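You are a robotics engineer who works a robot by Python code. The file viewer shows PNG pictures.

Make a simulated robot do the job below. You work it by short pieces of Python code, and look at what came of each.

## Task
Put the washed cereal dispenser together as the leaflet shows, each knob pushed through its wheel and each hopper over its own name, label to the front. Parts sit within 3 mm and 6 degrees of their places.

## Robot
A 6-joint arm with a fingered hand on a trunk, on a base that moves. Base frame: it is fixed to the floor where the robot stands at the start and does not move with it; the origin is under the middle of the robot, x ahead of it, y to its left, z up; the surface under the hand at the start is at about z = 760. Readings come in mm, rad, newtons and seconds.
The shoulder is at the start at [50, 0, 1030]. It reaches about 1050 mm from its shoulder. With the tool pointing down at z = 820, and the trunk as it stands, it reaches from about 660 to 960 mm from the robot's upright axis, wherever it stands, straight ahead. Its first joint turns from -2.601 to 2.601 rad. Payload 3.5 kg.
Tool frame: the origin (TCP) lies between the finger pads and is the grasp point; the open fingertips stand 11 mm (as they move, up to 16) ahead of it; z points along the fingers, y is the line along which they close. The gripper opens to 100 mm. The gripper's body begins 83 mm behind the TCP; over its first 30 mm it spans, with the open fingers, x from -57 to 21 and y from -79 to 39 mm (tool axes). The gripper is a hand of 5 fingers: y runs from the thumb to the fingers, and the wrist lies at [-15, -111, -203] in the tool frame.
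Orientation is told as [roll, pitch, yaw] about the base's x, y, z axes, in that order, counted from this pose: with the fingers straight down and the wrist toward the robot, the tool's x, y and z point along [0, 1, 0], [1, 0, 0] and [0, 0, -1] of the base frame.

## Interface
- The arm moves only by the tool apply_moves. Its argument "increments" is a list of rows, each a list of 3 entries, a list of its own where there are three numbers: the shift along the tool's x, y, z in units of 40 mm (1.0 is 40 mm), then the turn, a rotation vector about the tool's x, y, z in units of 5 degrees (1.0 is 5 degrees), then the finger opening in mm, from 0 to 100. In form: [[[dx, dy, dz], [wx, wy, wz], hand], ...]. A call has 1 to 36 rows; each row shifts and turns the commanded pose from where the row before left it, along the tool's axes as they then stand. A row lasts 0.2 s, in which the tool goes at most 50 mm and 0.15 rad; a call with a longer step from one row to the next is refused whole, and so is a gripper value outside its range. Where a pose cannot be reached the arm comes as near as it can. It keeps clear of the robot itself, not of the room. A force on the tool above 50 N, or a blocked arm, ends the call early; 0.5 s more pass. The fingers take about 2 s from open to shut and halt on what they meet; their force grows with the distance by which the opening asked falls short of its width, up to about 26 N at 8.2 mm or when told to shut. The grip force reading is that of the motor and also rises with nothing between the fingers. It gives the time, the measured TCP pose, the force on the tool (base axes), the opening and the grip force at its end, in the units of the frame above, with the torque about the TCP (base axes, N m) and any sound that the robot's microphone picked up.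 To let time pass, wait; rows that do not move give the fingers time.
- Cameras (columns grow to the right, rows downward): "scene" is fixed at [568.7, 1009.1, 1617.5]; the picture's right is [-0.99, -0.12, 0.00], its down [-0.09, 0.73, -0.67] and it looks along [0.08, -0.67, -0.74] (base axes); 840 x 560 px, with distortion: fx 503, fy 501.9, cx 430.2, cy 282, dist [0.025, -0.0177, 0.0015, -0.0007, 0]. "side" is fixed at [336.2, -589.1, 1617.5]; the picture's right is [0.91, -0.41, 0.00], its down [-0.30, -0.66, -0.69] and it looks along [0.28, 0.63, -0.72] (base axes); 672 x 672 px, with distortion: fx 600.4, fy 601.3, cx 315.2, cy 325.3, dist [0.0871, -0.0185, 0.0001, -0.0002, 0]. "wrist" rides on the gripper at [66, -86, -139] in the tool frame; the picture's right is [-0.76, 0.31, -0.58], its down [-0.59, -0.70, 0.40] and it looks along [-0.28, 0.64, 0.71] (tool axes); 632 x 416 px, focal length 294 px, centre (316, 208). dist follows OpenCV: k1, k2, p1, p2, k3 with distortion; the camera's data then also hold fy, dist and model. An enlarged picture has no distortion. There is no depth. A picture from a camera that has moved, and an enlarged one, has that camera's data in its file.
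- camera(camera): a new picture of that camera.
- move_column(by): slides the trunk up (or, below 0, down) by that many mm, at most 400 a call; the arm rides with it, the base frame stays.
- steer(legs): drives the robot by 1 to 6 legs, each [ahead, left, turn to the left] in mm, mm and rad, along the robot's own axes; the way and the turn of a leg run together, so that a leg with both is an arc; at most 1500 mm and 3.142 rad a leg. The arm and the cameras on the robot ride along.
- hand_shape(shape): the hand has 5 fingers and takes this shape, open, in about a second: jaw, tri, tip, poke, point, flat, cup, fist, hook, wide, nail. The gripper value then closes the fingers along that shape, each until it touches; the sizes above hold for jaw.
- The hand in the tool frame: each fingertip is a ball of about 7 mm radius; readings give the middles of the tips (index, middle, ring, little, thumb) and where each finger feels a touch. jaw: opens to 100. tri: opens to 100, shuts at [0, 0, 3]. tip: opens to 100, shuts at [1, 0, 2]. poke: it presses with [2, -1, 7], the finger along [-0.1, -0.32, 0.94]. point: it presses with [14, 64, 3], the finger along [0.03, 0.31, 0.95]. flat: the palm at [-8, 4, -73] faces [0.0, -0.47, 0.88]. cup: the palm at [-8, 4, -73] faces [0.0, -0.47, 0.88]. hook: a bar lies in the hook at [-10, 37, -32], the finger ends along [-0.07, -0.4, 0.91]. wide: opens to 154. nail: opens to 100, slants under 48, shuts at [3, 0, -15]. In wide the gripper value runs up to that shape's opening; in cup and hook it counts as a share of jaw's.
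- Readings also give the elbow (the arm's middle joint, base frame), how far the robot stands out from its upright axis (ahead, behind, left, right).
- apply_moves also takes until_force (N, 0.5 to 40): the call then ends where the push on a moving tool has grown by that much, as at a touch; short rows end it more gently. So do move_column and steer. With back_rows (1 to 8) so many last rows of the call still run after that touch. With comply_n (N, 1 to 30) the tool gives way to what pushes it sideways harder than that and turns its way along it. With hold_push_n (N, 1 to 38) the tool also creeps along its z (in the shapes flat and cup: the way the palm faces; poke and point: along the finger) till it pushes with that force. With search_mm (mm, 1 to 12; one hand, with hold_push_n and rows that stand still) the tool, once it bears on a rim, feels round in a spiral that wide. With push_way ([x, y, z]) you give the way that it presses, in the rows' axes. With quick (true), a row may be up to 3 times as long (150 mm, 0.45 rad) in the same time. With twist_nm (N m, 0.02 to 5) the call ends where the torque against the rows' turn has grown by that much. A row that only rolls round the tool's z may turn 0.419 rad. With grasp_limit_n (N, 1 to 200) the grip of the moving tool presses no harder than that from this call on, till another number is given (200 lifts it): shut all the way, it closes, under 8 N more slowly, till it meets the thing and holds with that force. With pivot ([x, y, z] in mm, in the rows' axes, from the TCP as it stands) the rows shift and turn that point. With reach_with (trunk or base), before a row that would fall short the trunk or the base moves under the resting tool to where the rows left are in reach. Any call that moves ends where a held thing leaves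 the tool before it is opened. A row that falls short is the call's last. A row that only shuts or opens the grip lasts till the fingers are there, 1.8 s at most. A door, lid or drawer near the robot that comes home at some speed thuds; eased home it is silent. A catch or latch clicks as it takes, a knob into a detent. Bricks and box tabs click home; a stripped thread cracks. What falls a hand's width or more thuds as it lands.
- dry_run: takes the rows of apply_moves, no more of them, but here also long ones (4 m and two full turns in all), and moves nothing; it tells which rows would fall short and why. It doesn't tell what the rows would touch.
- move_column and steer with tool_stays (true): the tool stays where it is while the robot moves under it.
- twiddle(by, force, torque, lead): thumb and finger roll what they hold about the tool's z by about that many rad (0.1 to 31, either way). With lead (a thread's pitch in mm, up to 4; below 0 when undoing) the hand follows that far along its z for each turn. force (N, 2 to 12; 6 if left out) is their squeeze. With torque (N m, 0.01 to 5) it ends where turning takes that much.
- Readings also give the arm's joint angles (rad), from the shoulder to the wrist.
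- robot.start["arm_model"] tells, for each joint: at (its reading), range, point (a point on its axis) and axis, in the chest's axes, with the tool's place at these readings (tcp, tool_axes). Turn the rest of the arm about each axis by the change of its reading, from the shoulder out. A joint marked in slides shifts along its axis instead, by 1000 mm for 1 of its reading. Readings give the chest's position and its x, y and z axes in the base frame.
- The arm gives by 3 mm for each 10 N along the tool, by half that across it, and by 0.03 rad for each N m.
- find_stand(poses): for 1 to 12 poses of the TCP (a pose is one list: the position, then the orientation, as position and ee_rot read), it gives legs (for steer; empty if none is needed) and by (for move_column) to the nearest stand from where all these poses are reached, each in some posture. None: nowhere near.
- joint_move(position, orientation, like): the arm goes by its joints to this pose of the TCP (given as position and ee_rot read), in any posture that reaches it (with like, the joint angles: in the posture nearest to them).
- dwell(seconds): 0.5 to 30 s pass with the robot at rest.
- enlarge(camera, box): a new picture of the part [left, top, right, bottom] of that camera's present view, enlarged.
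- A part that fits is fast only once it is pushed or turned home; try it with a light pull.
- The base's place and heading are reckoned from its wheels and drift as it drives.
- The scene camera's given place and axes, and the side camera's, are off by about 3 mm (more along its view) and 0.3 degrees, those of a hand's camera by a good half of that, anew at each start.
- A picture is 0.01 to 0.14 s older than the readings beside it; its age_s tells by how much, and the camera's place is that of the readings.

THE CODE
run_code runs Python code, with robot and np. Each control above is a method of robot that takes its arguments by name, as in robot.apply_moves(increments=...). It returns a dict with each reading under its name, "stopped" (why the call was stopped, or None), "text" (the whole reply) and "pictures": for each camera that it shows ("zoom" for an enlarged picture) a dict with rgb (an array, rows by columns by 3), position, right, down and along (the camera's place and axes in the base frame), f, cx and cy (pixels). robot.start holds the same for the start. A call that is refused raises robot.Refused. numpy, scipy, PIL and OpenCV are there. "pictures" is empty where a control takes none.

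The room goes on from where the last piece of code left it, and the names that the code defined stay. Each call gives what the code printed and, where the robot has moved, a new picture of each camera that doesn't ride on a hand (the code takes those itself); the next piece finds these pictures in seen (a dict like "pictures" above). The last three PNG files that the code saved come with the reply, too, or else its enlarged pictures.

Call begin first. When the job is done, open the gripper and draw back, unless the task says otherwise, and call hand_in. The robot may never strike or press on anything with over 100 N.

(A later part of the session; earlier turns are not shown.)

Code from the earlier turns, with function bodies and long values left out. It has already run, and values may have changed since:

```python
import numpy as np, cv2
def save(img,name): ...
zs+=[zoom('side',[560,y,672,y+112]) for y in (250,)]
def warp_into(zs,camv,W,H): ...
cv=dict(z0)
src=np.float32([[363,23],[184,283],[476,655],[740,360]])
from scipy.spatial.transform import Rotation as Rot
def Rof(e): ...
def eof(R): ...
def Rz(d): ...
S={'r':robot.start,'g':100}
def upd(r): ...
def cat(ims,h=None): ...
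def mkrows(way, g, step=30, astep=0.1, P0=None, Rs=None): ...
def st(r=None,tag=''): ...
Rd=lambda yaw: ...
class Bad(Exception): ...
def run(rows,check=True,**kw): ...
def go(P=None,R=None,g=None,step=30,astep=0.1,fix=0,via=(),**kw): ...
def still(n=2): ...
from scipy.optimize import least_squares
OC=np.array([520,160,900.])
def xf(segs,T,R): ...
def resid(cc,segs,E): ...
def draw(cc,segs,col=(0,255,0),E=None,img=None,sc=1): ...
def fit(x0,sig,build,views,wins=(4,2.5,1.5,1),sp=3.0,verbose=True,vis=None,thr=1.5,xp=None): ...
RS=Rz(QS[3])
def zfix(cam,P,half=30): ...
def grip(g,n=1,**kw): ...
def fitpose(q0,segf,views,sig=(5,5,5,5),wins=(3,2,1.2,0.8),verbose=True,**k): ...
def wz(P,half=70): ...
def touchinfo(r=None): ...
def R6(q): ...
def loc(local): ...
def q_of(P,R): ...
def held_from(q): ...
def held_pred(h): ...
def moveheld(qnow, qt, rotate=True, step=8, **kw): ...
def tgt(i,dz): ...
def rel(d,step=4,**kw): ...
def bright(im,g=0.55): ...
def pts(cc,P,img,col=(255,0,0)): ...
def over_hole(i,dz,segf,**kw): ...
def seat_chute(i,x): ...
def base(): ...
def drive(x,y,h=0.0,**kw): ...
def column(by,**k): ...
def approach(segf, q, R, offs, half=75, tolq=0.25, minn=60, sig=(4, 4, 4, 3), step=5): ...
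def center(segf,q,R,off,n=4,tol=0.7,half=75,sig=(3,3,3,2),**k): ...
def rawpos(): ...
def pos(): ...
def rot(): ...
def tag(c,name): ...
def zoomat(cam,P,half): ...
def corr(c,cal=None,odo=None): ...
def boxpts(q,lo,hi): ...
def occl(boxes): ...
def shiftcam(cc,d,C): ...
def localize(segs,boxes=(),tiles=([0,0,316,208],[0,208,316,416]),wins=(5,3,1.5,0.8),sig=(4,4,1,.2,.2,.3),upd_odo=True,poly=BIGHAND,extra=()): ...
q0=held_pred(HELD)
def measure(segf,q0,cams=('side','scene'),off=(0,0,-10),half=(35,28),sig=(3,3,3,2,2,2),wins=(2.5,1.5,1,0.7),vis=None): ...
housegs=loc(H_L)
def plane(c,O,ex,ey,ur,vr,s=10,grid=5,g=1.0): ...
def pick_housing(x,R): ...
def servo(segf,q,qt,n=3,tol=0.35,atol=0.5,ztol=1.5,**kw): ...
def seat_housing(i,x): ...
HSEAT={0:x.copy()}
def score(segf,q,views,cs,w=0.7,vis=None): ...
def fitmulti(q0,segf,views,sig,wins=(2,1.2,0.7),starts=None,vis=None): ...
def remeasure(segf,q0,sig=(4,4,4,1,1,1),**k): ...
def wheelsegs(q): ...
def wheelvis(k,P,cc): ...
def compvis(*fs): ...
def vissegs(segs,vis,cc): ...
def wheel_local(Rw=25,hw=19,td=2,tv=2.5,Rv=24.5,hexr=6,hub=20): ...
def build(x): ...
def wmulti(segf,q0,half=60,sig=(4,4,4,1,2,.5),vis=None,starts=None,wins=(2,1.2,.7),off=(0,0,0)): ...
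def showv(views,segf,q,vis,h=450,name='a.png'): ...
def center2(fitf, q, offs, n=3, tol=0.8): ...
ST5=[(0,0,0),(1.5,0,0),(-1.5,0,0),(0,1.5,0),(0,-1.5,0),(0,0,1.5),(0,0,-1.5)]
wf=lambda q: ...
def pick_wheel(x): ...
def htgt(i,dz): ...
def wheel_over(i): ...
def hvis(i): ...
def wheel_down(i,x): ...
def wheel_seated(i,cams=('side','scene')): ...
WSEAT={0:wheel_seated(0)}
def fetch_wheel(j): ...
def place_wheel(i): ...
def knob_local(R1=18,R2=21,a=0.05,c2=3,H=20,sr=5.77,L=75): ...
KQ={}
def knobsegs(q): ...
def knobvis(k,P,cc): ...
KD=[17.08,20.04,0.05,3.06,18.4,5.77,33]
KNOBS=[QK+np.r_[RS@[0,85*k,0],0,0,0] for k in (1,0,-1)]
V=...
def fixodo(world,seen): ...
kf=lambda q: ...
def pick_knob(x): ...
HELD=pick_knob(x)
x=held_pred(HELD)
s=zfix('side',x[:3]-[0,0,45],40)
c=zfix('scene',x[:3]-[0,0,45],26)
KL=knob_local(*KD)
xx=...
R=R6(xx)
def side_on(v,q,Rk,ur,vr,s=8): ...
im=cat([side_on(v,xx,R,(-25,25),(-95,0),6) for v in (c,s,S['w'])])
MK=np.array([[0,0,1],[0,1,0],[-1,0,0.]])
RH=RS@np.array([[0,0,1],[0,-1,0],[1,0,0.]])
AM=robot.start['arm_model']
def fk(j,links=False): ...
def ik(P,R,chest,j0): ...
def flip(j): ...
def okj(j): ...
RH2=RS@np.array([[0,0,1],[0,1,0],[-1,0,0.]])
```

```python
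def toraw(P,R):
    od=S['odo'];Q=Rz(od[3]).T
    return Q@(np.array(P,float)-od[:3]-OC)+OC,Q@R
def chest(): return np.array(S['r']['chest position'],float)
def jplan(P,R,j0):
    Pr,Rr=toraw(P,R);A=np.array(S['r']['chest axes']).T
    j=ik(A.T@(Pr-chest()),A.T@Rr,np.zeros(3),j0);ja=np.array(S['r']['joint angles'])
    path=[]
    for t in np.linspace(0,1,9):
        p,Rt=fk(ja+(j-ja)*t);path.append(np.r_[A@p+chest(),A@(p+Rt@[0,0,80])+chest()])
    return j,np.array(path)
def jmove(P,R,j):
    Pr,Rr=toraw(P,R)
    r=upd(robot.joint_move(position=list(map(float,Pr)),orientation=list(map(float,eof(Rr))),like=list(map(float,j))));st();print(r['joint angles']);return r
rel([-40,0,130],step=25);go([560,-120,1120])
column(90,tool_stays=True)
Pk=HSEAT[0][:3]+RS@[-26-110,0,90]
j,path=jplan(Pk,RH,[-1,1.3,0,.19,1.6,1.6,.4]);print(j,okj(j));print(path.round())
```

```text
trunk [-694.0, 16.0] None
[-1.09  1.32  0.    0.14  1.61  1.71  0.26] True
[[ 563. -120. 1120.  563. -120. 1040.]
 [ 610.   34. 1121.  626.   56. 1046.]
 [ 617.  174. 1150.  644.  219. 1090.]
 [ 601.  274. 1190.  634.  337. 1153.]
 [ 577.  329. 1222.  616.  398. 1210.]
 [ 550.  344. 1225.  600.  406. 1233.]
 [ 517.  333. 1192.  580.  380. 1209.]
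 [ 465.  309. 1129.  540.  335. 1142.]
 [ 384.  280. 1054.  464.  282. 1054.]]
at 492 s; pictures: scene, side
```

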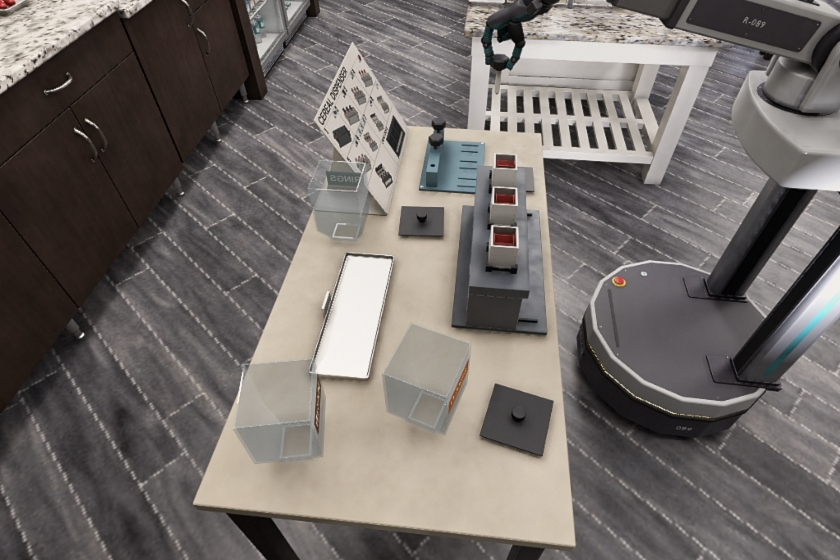

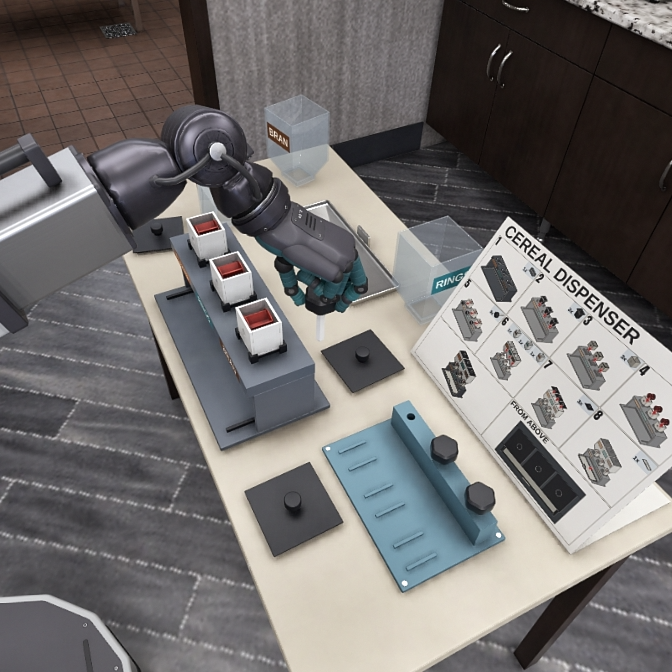

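```python
jmove(Pk,RH,j);print(touchinfo()[-1])
go(HSEAT[0][:3]+RS@[-26-105,0,-26.5],RH,step=20,fix=1);st()
# level knob model: x along the shaft from the head's face, lobes along z
KLH=KL@MK
def khsegs(q):
    KQ['q']=np.array(q[:6]);KQ['R']=R6(q)@MK.T;KQ['useR']=True
    return xf(KLH,q[:3],R6(q))
_ks=knobsegs
def knobsegs(q):
    KQ['useR']=False;return _ks(q)
def kheld(h):
    best=None
    for k in range(6):
        q=held_pred((h[0],h[1]@Rz(60*k)@MK))
        if best is None or abs(q[4])<abs(best[4]): best=q
    return best
q0=kheld(HELD);print(q0)
def kviews(q,half=(32,26)):
    C=q[:3]+R6(q)@[50,0,0]
    w=wz(C,60);w['poly']=None
    return [zfix('side',C,half[0]),zfix('scene',C,half[1]),w]
V=kviews(q0)
x,Es=fitmulti(q0,khsegs,V[:2],(4,4,4,1.5,2,1.5),vis=knobvis);print(x,S['sc'])
showv(V,khsegs,x,knobvis)
```

```text
Traceback (most recent call last):
  File "code76", line 2, in <module>
    jmove(Pk,RH,j);print(touchinfo()[-1])
    ~~~~~^^^^^^^^^
  File "code75", line 15, in jmove
    r=upd(robot.joint_move(position=list(map(float,Pr)),orientation=list(map(float,eof(Rr))),like=list(map(float,j))));st();print(r['joint angles']);return r
          ~~~~~~~~~~~~~~~~^^^^^^^^^^^^^^^^^^^^^^^^^^^^^^^^^^^^^^^^^^^^^^^^^^^^^^^^^^^^^^^^^^^^^^^^^^^^^^^^^^^^^^^^^^^
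Refused: it found no way there; nothing moved
at 492 s; pictures: scene, side
```

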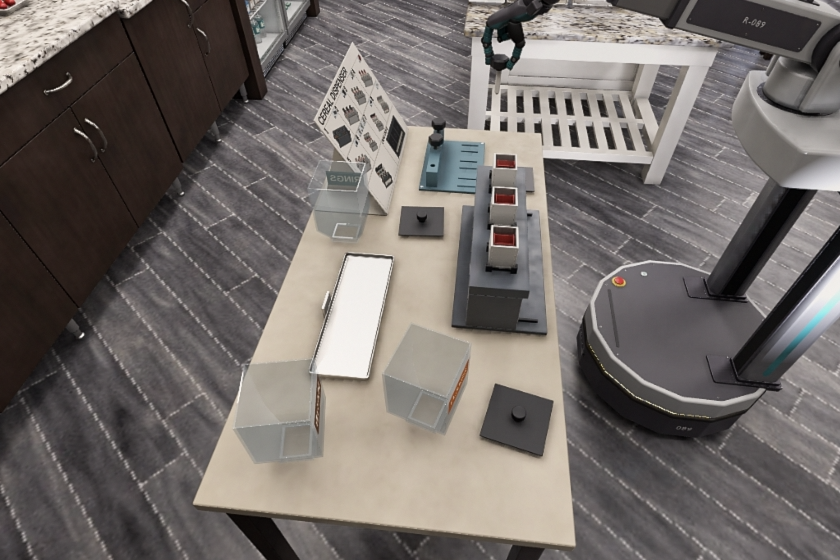

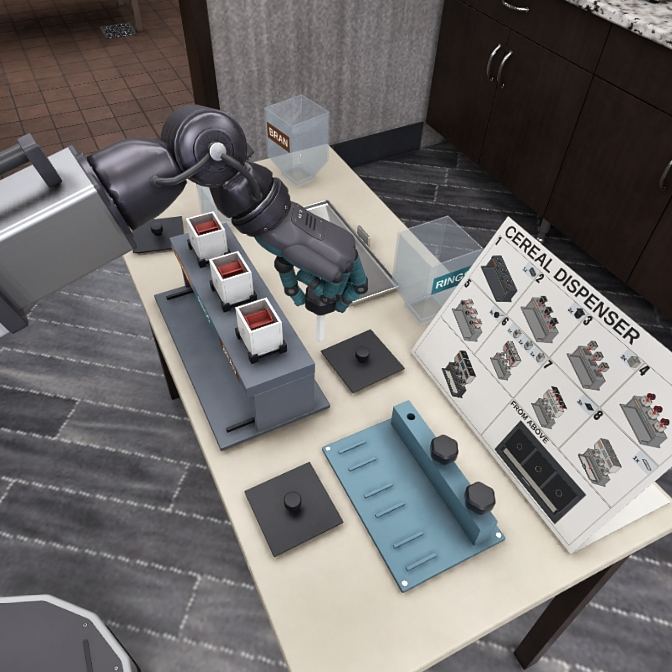

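```python
def jto(j):
    A=np.array(S['r']['chest axes']).T;p,R=fk(j)
    r=upd(robot.joint_move(position=list(map(float,A@p+chest())),orientation=list(map(float,eof(A@R))),like=list(map(float,j))));st();print(r['joint angles']);return r
ja=np.array(S['r']['joint angles']);JDOWN=ja.copy()
for t in (0.25,0.6,1.0): jto(ja+(j-ja)*t)
print(touchinfo()[-1])
go(HSEAT[0][:3]+RS@[-26-105,0,-26.5],RH,step=20,fix=1);st()
KLH=KL@MK
def khsegs(q):
    KQ['q']=np.array(q[:6]);KQ['R']=R6(q)@MK.T;KQ['useR']=True
    return xf(KLH,q[:3],R6(q))
_ks=knobsegs
def knobsegs(q):
    KQ['useR']=False;return _ks(q)
def kheld(h):
    best=None
    for k in range(6):
        q=held_pred((h[0],h[1]@Rz(60*k)@MK))
        if best is None or abs(q[4])<abs(best[4]): best=q
    return best
q0=kheld(HELD);print(q0)
def kviews(q,half=(32,26)):
    C=q[:3]+R6(q)@[50,0,0]
    w=wz(C,60);w['poly']=None
    return [zfix('side',C,half[0]),zfix('scene',C,half[1]),w]
V=kviews(q0)
x,Es=fitmulti(q0,khsegs,V[:2],(4,4,4,1.5,2,1.5),vis=knobvis);print(x,S['sc'])
showv(V,khsegs,x,knobvis)
```

```text
p [617.5, 172.9, 1149.8] e [ 37.1 -19.1  -6.9] F [0.1, -0.1, -1.2] op 31.4 gf 14.4 stop None
[-0.36, 1.676, 0.0, 0.108, 0.126, -0.525, 0.538]
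Traceback (most recent call last):
  File "code77", line 6, in <module>
    for t in (0.25,0.6,1.0): jto(ja+(j-ja)*t)
                             ~~~^^^^^^^^^^^^^
  File "code77", line 4, in jto
    r=upd(robot.joint_move(position=list(map(float,A@p+chest())),orientation=list(map(float,eof(A@R))),like=list(map(float,j))));st();print(r['joint angles']);return r
          ~~~~~~~~~~~~~~~~^^^^^^^^^^^^^^^^^^^^^^^^^^^^^^^^^^^^^^^^^^^^^^^^^^^^^^^^^^^^^^^^^^^^^^^^^^^^^^^^^^^^^^^^^^^^^^^^^^^^^
Refused: it found no way there; nothing moved
at 493 s; pictures: scene, side
```

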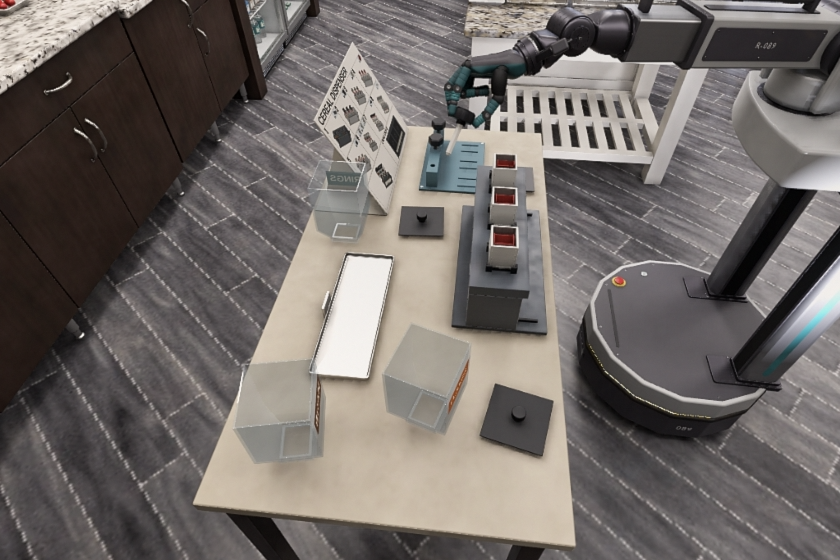

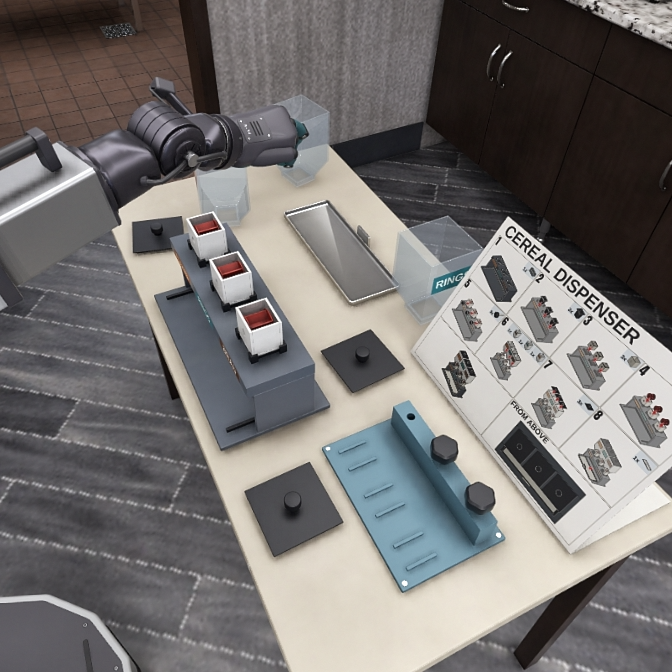

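```python
def jway(j0,j1,n=10):
    A=np.array(S['r']['chest axes']).T;od=S['odo'];Q=Rz(od[3]);way=[]
    for t in np.linspace(0,1,n+1)[1:]:
        p,R=fk(j0+(j1-j0)*t);way.append((Q@(A@p+chest()-OC)+OC+od[:3],Q@A@R))
    return way
jc=np.array(S['r']['joint angles'])
rows=mkrows(jway(jc,j,12),20,step=45,astep=.13);print(len(rows))
print(robot.dry_run(increments=rows)['text'][:400])
Pr,Rr=toraw(Pk,RH);print(eof(Rr),Rof(eof(Rr))-Rr)
print(robot.find_stand(poses=[list(map(float,np.r_[Pr,eof(Rr)]))])['text'])
```

```text
24
every row is in reach
fingertips at the last pose, as now bent (base frame): [[389.0, 259.0, 1062.0], [389.0, 259.0, 1045.0], [329.0, 300.0, 1031.0], [321.0, 297.0, 1022.0], [387.0, 307.0, 1053.0]]
[ 1.57  0.   -1.54] [[ 0. -0. -0.]
 [-0.  0. -0.]
 [ 0. -0. -0.]]
legs: []
by: 0.0
at 493 s; pictures: scene, side
```

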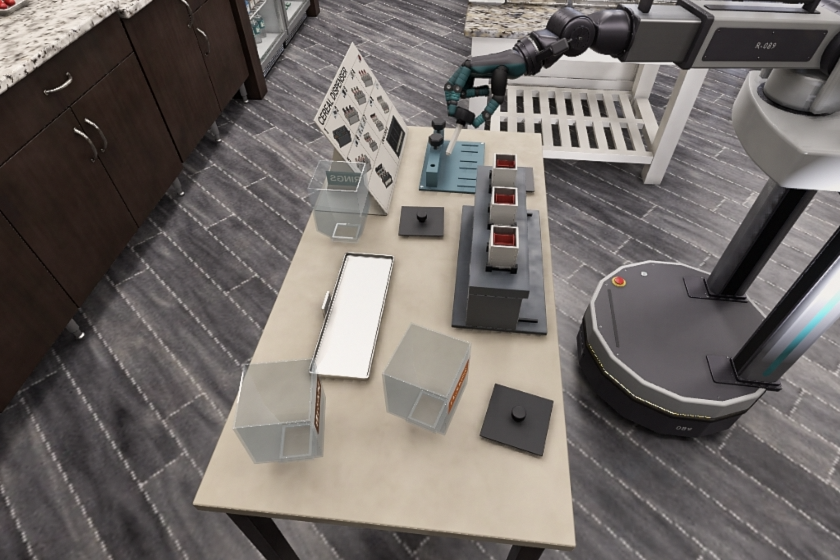

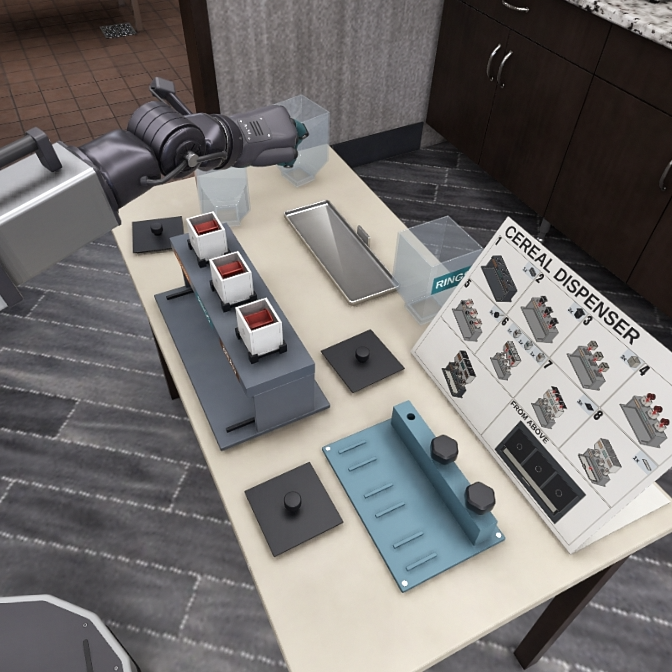

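```python
run(mkrows(jway(jc,j,12),20,step=30,astep=.1));st();print(S['r']['joint angles'],touchinfo()[-1])
go(HSEAT[0][:3]+RS@[-26-105,0,-26.5],RH,step=20,fix=1);st()
KLH=KL@MK
def khsegs(q):
    KQ['q']=np.array(q[:6]);KQ['R']=R6(q)@MK.T;KQ['useR']=True
    return xf(KLH,q[:3],R6(q))
_ks=knobsegs
def knobsegs(q):
    KQ['useR']=False;return _ks(q)
def kheld(h):
    best=None
    for k in range(6):
        q=held_pred((h[0],h[1]@Rz(60*k)@MK))
        if best is None or abs(q[4])<abs(best[4]): best=q
    return best
q0=kheld(HELD);print(q0)
def kviews(q,half=(32,26)):
    C=q[:3]+R6(q)@[50,0,0]
    w=wz(C,60);w['poly']=None
    return [zfix('side',C,half[0]),zfix('scene',C,half[1]),w]
V=kviews(q0)
x,Es=fitmulti(q0,khsegs,V[:2],(4,4,4,1.5,2,1.5),vis=knobvis);print(x,S['sc'])
showv(V,khsegs,x,knobvis)
```

```text
p [383.5, 282.5, 1053.0] e [ 90.2   0.4 -88.5] F [0.4, -0.4, 0.0] op 34.1 gf 9.9 stop None
[-1.087, 1.318, 0.0, 0.145, 1.611, 1.712, 0.264] touch: [[7.8, 18.1, 4.3], [-6.9, 18.5, 2.9], -, -, [0.0, -20.5, 2.5]]
 p [389.7, 278.0, 937.9] e [ 90.    0.3 -88.6] F [0.4, -0.1, -0.5] op 33.3 gf 9.5 stop None
[378.89 276.09 937.98   1.54   0.31   0.12]
[378.95 278.91 937.1    1.7    0.47   0.06] [171, 167, 149, 142, 136, 126, 126, 124, 89, 72, 69]
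at 501 s; pictures: scene, side, a.png
```

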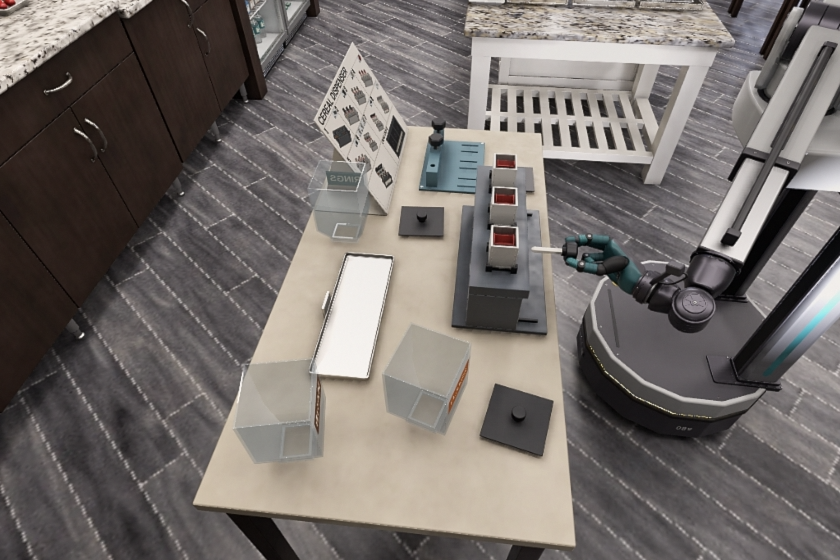

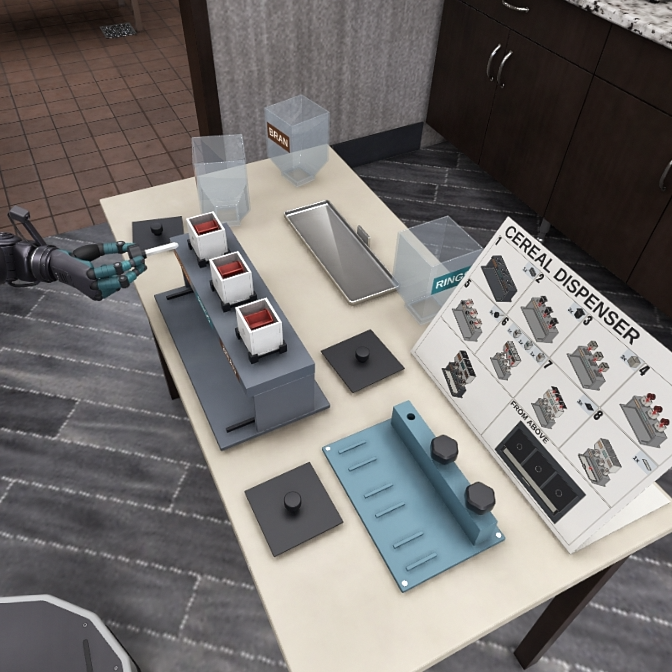

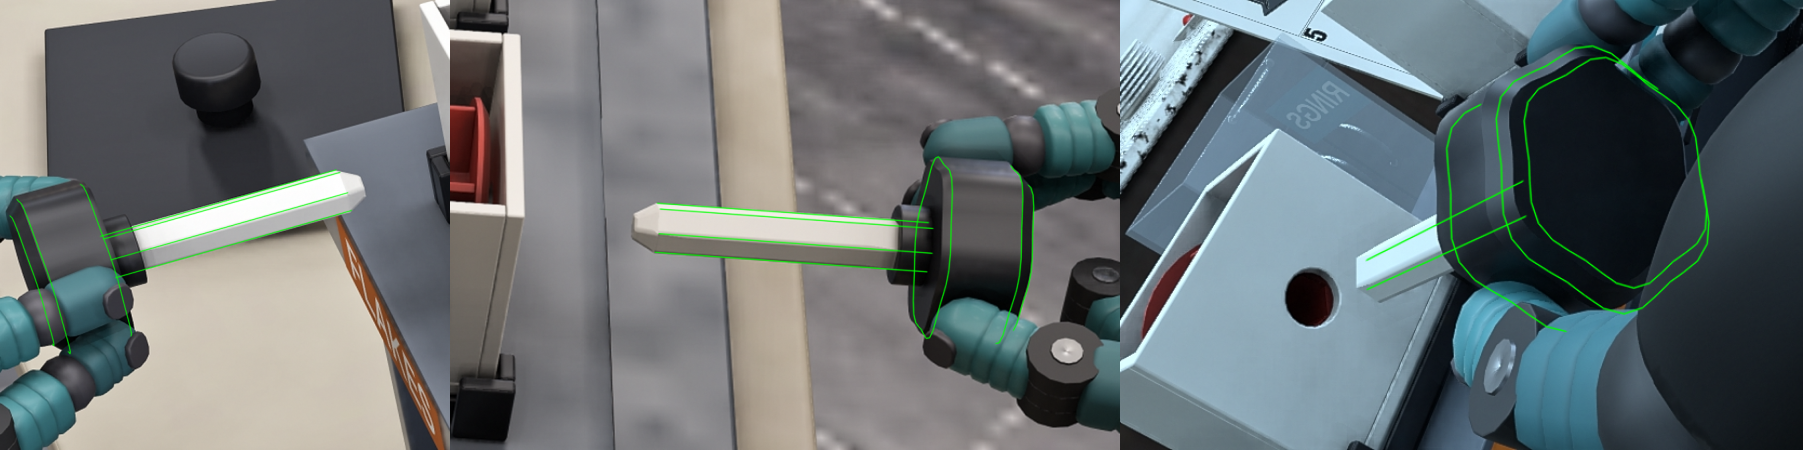

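```python
grip(20,3,grasp_limit_n=17);st()
def kh_local(sr=5.85,L=80,cr=9,cx=28):
    s=list(knob_local(17.08,20.04,.05,3.06,18.4,sr,L)@MK)
    for k in range(108,114): s[k][0][0]=cx+3
    return np.array(s)
def khsegs(q):
    KQ['q']=np.array(q[:6]);KQ['R']=R6(q)@MK.T;KQ['useR']=True
    return xf(kh_local(*q[6:]) if len(q)>6 else KLH,q[:3],R6(q))
V=kviews(x)
xx,Es=fitpose(np.r_[x,5.8],khsegs,V[:2],sig=[2,2,2,1,2,1,.4],wins=(1.2,.8,.5),vis=knobvis,sp=2);print(xx)
KLH=kh_local(xx[6]);x=xx[:6]
def ktgt(i,gap,roll=None):
    # gap: distance of the shaft's tip before the housing's front face
    R=Rz(HSEAT[i][3]);roll=WSEAT[i][4] if roll is None else roll
    return np.r_[HSEAT[i][:3]+R@[-26-gap-85,0,-26.7],HSEAT[i][3],roll,0]
def kerr(i,q):
    R=Rz(HSEAT[i][3]);O=HSEAT[i][:3]+R@[-26,0,-26.7]
    tip=R.T@(q[:3]+R6(q)@[85,0,0]-O)
    return np.r_[tip,q[3]-HSEAT[i][3],q[4],q[5]]
def kmeas(i,q0,multi=True):
    C=q0[:3]+R6(q0)@[55,0,0]
    V=[zfix('side',C,36),zfix('scene',C,28)];S['V']=V
    vis=compvis(knobvis,occl([(HSEAT[i],[-26,-30,-58],[26,30,0])]));S['vis']=vis
    x,Es=fitmulti(q0,khsegs,V,(2,2,2,.8,1.2,.8),wins=(1.5,1,.6),vis=vis,starts=ST5 if multi else ST5[:1]);return x
def kservo(i,q,gap,n=4,tol=0.3,roll=None):
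    for j in range(n):
        qt=ktgt(i,gap,roll);e=kerr(i,q)-kerr(i,qt)
        dorot=max(abs(e[3]),abs(e[5]))>0.35 or abs(e[4])>1.5
        if dorot: moveheld(q,qt,step=8);qn=qt
        else:
            d=-Rz(HSEAT[i][3])@(e[:3]*np.where(abs(e[:3])>1.5,1,.7));rel(d,step=6);qn=q.copy();qn[:3]+=d
        still(1);q=kmeas(i,qn);e=kerr(i,q)-kerr(i,qt);print(' tip',kerr(i,q),S['sc'][:3])
        if np.abs(e[1:3]).max()<tol and abs(e[0])<1.5 and max(abs(e[3]),abs(e[5]))<0.45 and abs(e[4])<2: break
    return q
x=kservo(0,x,5,roll=-3)
w=wz(x[:3]+[70,0,0],45);w['poly']=None
showv(S['V']+[w],khsegs,x,S['vis'])
```

```text
p [389.6, 277.9, 938.0] e [ 90.    0.3 -88.6] F [-0.7, 0.8, -0.1] op 31.5 gf 11.4 stop None
n,med [(133, 0.09), (141, 0.13)]
[378.86 279.22 936.89   1.59   1.21   0.46   5.9 ]
 tip [-4.24  1.76 -0.75  0.51 -3.21  0.35] [144, 142, 137]
 tip [-5.08  1.09 -0.92  0.29 -3.15  0.33] [151, 150, 148]
 tip [-4.77  0.21 -0.1   0.42 -3.31  0.32] [152, 152, 152]
at 505 s; pictures: scene, side, a.png
```

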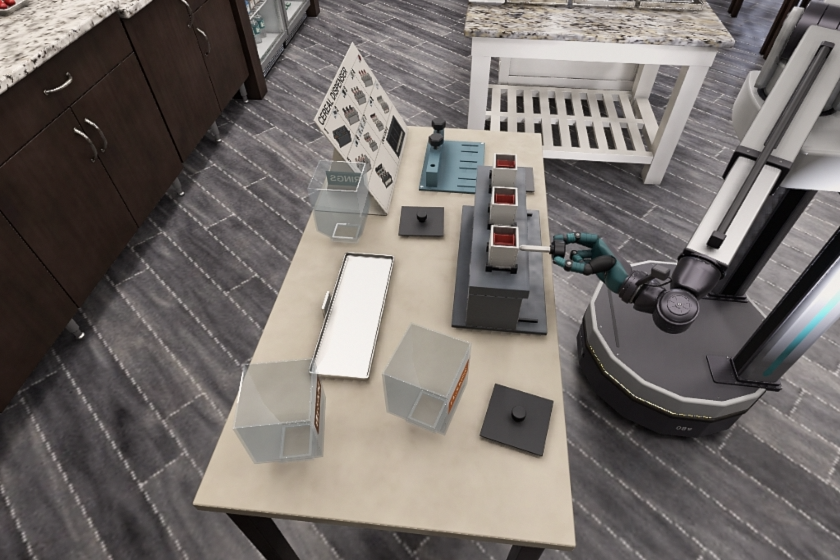

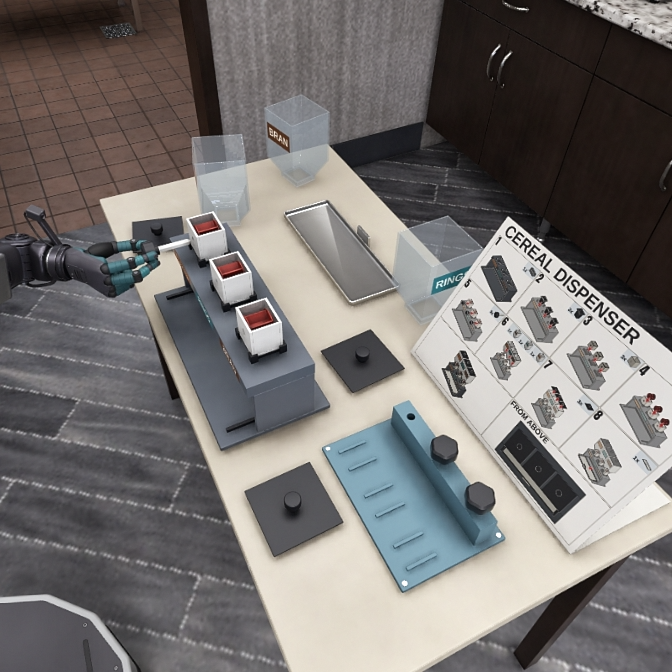

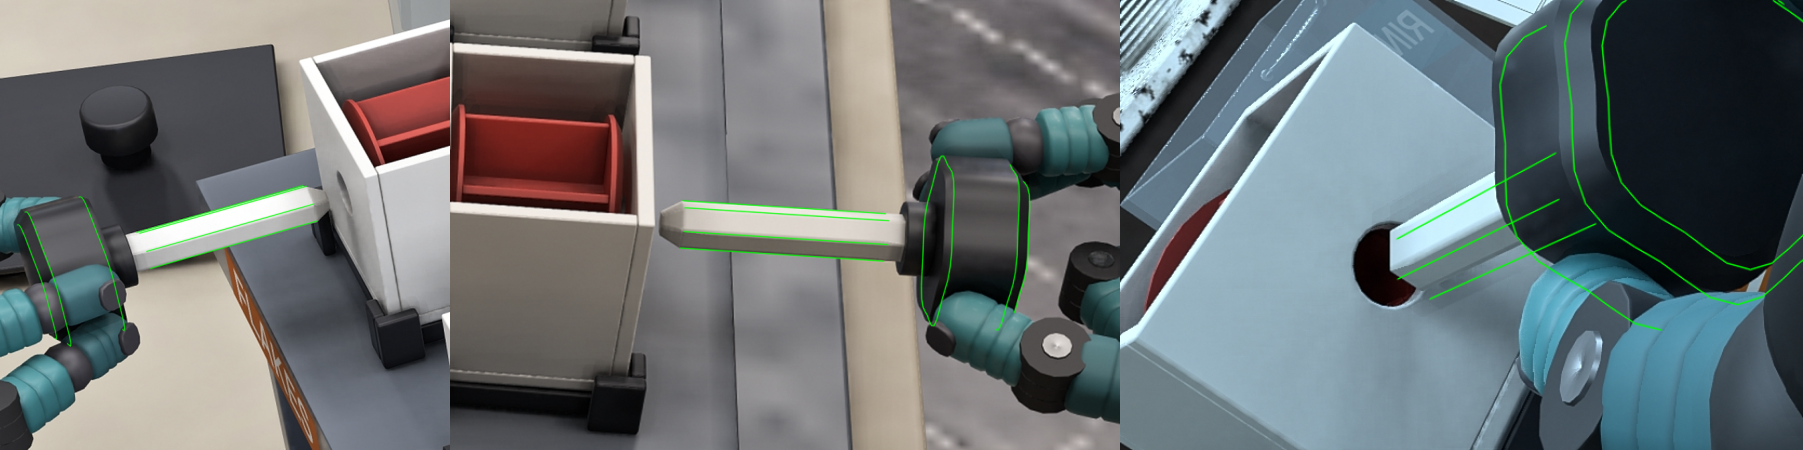

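```python
def hfront(i):
    s=[([-26,-29,0],[-26,29,0]),([-26,-30,-1],[-26,-30,-44]),([-26,30,-1],[-26,30,-44]),([-25,30,0],[25,30,0]),([-21,26.5,0],[21,26.5,0]),([26,-29,0],[26,29,0]),([22,-26,0],[22,26,0]),([26,30,-1],[26,30,-44])]
    a=np.radians(np.arange(0,361,30));p=np.stack([np.full_like(a,-26),6.5*np.cos(a),-26.5+6.5*np.sin(a)],1)
    s+=[(p[k],p[k+1]) for k in range(12)]
    return xf(s,HSEAT[i][:3],R6(HSEAT[i]))
def kcheck(i,x):
    w=wz(x[:3]+[70,0,0],80);w['poly']=None
    cc=corr(w);segs=hfront(i);C=pos()
    vis=occl([(x,[-2,-23,-23],[22,23,23]),(x,[20,-6.5,-6.5],[86,6.5,6.5])])
    best=[]
    for s_ in ST5:
        d,Es=fit(np.r_[s_,0,0,0],(2,2,2,.15,.15,.15),lambda d:(segs,lambda c:shiftcam(cc,d,C)),[w],wins=(2,1.2,.7),sp=2,verbose=False,vis=vis,xp=np.zeros(6))
        best.append((np.exp(-.5*(resid(shiftcam(cc,d,C),segs,Es[0])/.25)**2).sum(),d))
    d=max(best,key=lambda b:b[0])[1];w['fixedcam']=shiftcam(cc,d,C)
    V=S['V']+[w]
    x3,Es=fitmulti(x,khsegs,V,(2,2,2,.8,1.2,.8),wins=(1.5,1,.6),vis=S['vis'],starts=ST5)
    print('cam shift',d,'3 views',kerr(i,x3),S['sc'][:3])
    save(cat([draw(corr(w),np.concatenate([segs,vissegs(khsegs(x),S['vis'],corr(w))])),draw(corr(w),np.concatenate([segs,vissegs(khsegs(x3),S['vis'],corr(w))]))],560),'a.png')
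    return x3
x3=kcheck(0,x)
```

```text
cam shift [-0.95  0.38 -1.44 -0.03  0.01 -0.04] 3 views [-4.76  0.28 -0.1   0.62 -3.31  0.36] [234, 232, 232]
at 505 s; pictures: a.png
```

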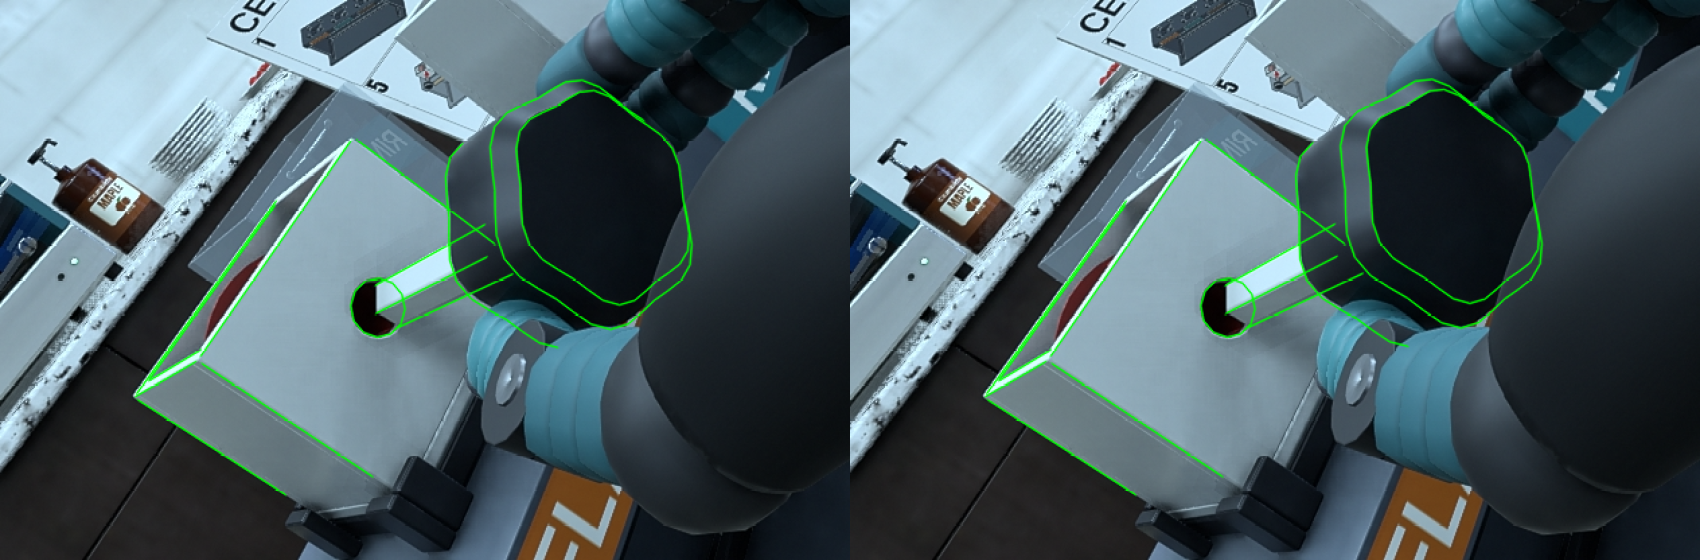

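```python
def hcheck(i):
    V0=S['V'];q=measure(housegs,HSEAT[i],wins=(2,1.2,.7));S['HV']=S['V'];S['V']=V0
    return q-HSEAT[i]
def kpush(i,q,d,f=2.5,lat=True):
    R=Rz(HSEAT[i][3]);e=kerr(i,q);p0=pos()
    v=R@[d,-0.6*e[1]*lat,-0.6*e[2]*lat]
    r=rel(v,step=1.5,until_force=f);stp=r['stopped'];F=r['wrist_force']
    qn=q.copy();qn[:3]+=v if not stp else R@[(R.T@(pos()-p0))[0],0,0]
    r=still(3);q=kmeas(i,qn)
    print('tip',kerr(i,q),S['sc'][0],'F',F,r.get('mean force'),'hous',hcheck(i),'stop' if stp else '',[l for l in touchinfo() if 'sound' in l or 'click' in l])
    return q,stp
x=x3
for d in (9,8,12):
    x,stp=kpush(0,x,d)
    if stp: break
showv(S['V'],khsegs,x,S['vis'])
```

```text
tip [ 3.21  0.11  0.21  0.6  -3.5   0.29] 158 F [-0.1, -0.2, -0.7] [-0.01, -0.21, 0.02] hous [ 0.5   0.14 -0.02  0.12 -0.02  0.01]  []
tip [10.85  0.71  0.7   0.44 -3.75  0.31] 163 F [-0.5, 0.1, -1.0] [0.08, 0.08, -0.18] hous [ 0.5   0.14 -0.02  0.12 -0.02  0.01]  []
tip [22.76 -0.8   0.29  0.31 -3.97  0.13] 131 F [-0.1, -0.2, -0.2] [0.08, 0.73, -0.26] hous [ 0.49  0.12 -0.02  0.14 -0.02  0.01]  []
at 513 s; pictures: scene, side, a.png
```

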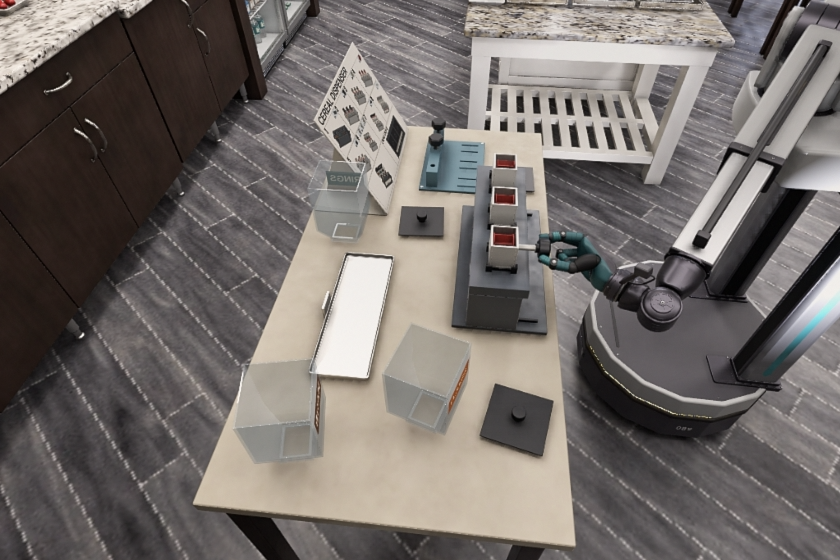

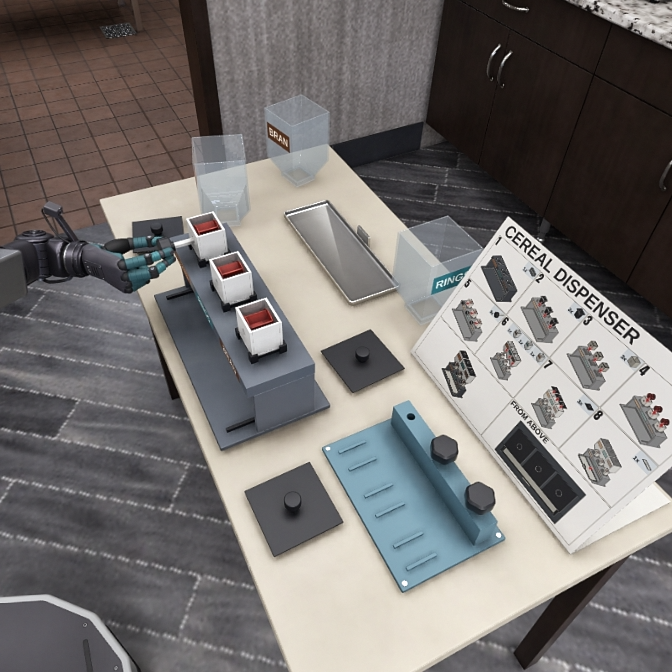

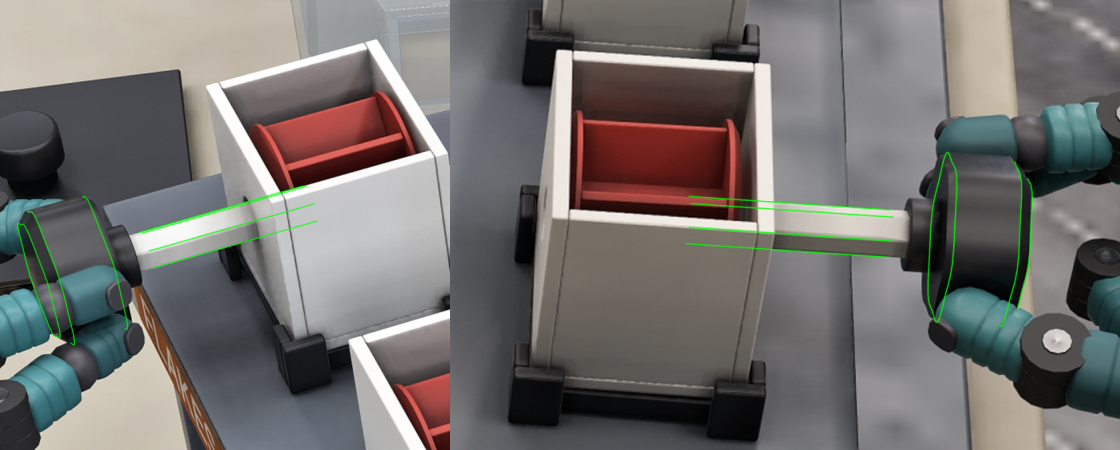

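```python
HSEAT[0]=HSEAT[0]+hcheck(0)*[1,1,0,1,0,0]
for d in (12,10,7):
    x,stp=kpush(0,x,d,f=3)
    if stp: break
showv(S['V'],khsegs,x,S['vis'])
```

```text
tip [35.37  0.46 -0.19  0.17 -3.96 -0.07] 111 F [-1.4, -0.1, -0.3] [-0.07, 0.06, -0.16] hous [ 0.03  0.26 -0.04 -0.09 -0.02  0.01]  []
tip [44.65  0.77 -0.07 -0.09 -3.9   0.01] 89 F [0.5, 0.4, -0.2] [-0.15, -0.03, -0.08] hous [ 0.14  0.61 -0.04  0.02 -0.02  0.01]  []
tip [50.88 -0.19  0.14 -0.17 -3.88 -0.06] 79 F [0.0, 0.5, -0.3] [-0.39, 0.05, -0.44] hous [ 0.24  0.23 -0.03  0.04 -0.02  0.  ]  []
at 520 s; pictures: scene, side, a.png
```

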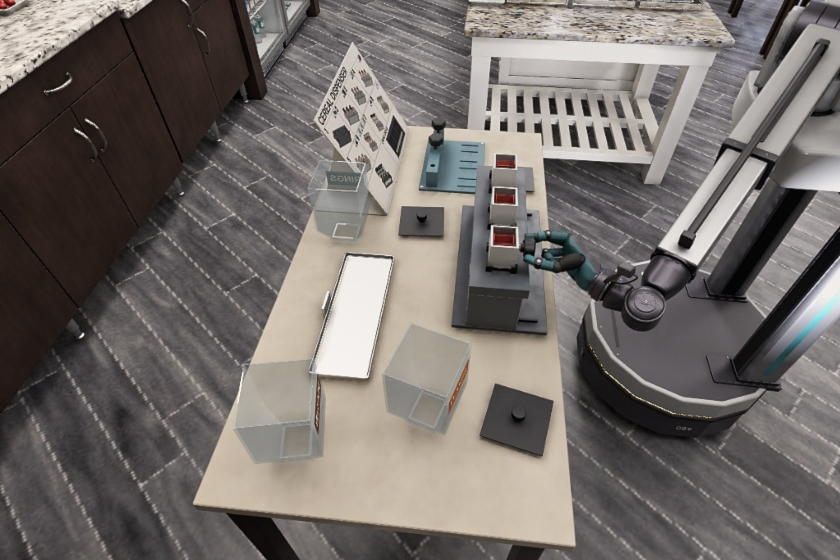

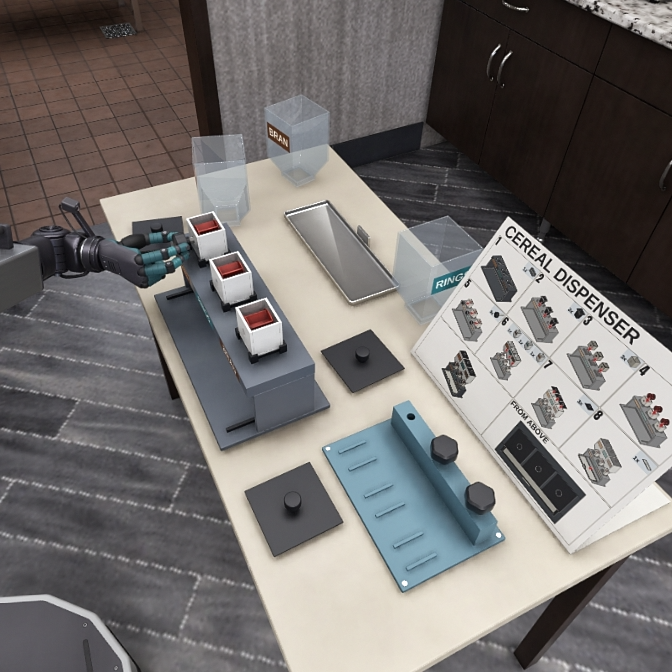

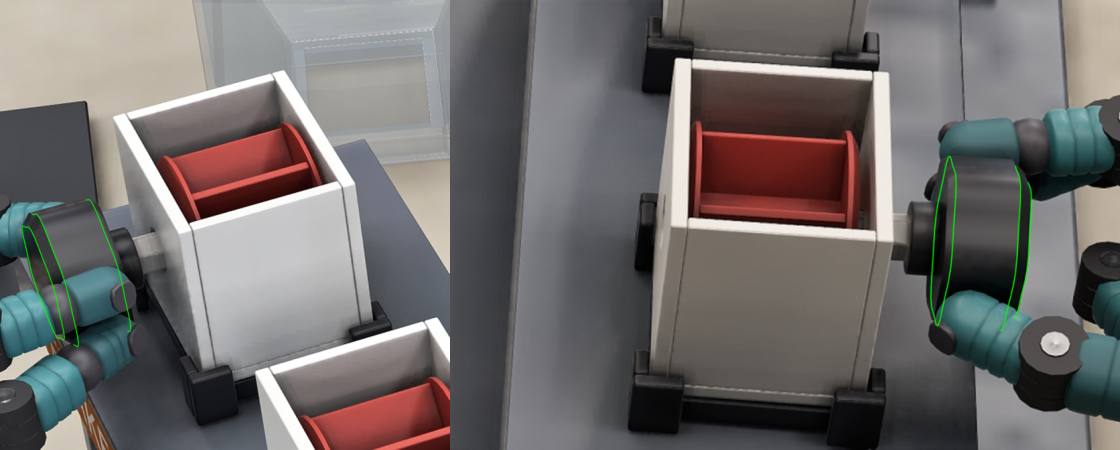

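```python
for d in (4.5,2.0,1.0):
    x,stp=kpush(0,x,d,f=2.5)
    if stp or kerr(0,x)[0]>57.3: break
print(touchinfo())
V=S['V']
HS=HSEAT[0].copy();HSEAT[0]=HS+hcheck(0)*[1,1,0,1,0,0];print(HSEAT[0]-tgt(0,0),kerr(0,x))
xw=wheel_seated(0);print('wheel',xw-htgt(0,0))
showv(V,khsegs,x,S['vis'])
```

```text
tip [55.57 -0.66 -0.41 -0.33 -3.84  0.19] 75 F [-0.1, 0.6, -0.1] [-0.17, 0.41, -0.28] hous [ 0.26  0.02 -0.04  0.03 -0.02  0.  ]  []
tip [57.61  0.5   0.42 -0.48 -3.84  0.43] 68 F [-0.4, 0.3, -1.0] [-0.09, -0.3, -0.71] hous [ 0.84  0.67  0.13 -0.46 -0.02  0.39]  []
['mean force: [-0.09, -0.3, -0.71]', 'wrist_torque: [0.0, -0.03, 0.0]', 'fingertips: [[8.4, 23.4, 4.2], [-8.3, 23.4, 3.5], [-22.8, -20.5, -55.3], [-31.9, -17.0, -62.9], [0.6, -26.9, 3.2]]', 'touch: [[7.5, 19.0, 3.8], [-7.0, 17.4, 4.5], -, -, [0.7, -21.8, 2.7]]']
[ 0.89  0.24 65.9  -0.26  0.    0.  ] [56.74  0.11  0.42 -0.02 -3.84  0.43]
roll scores [(-7, 47), (-8, 46), (-3, 37), (-2, 36), (-1, 27)]
wheel [  1.37   0.12 -26.66  -0.08  -7.21   0.11]
at 523 s; pictures: scene, side, a.png
```

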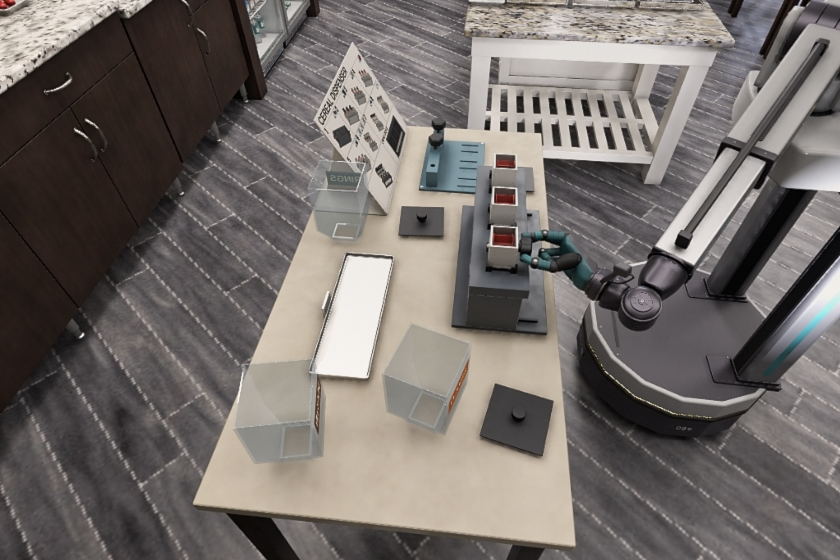

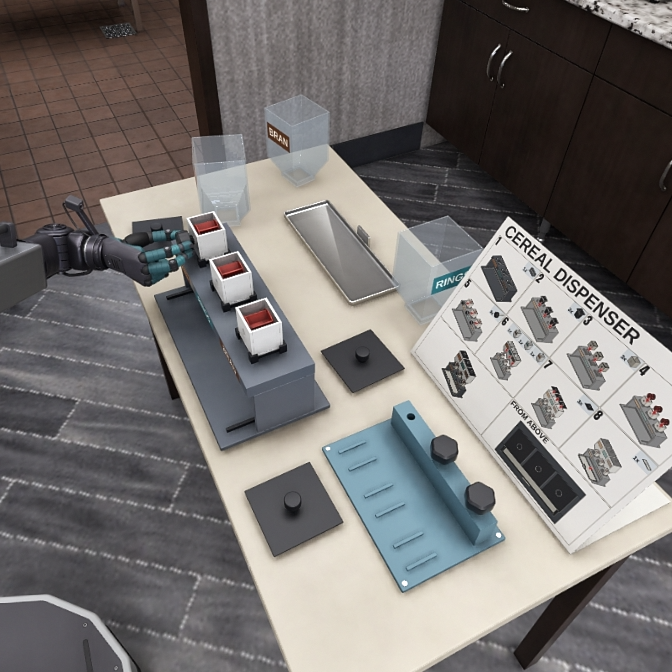

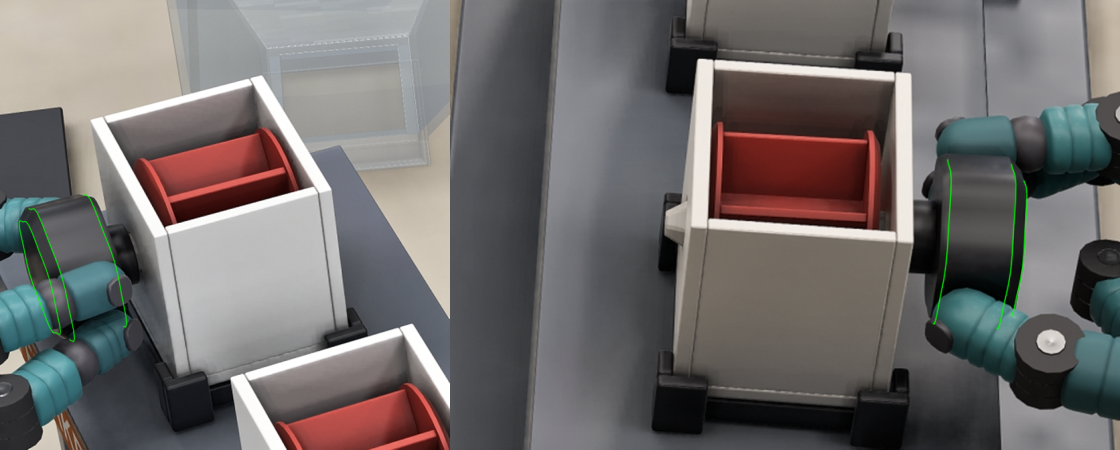

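```python
cv['H']=np.array([[6,0,0],[0,6,0],[0,0,1.]])@cv2.getPerspectiveTransform(src,np.float32([[0,0],[0,1200],[1600,1200],[1600,0]]))
def lcrop(x0,y0,w,h):
    c=dict(cv);c['H']=np.array([[1,0,-6*x0],[0,1,-6*y0],[0,0,1.]])@cv['H'];return warp_into(zs,c,6*w,6*h)
zoomat('side',[0,0,0],30)
save(bright(cat([lcrop(335,480,90,75),lcrop(1360,190,90,75),lcrop(215,615,120,100)]),.7),'a.png')
```

```text
at 523 s; pictures: a.png
```

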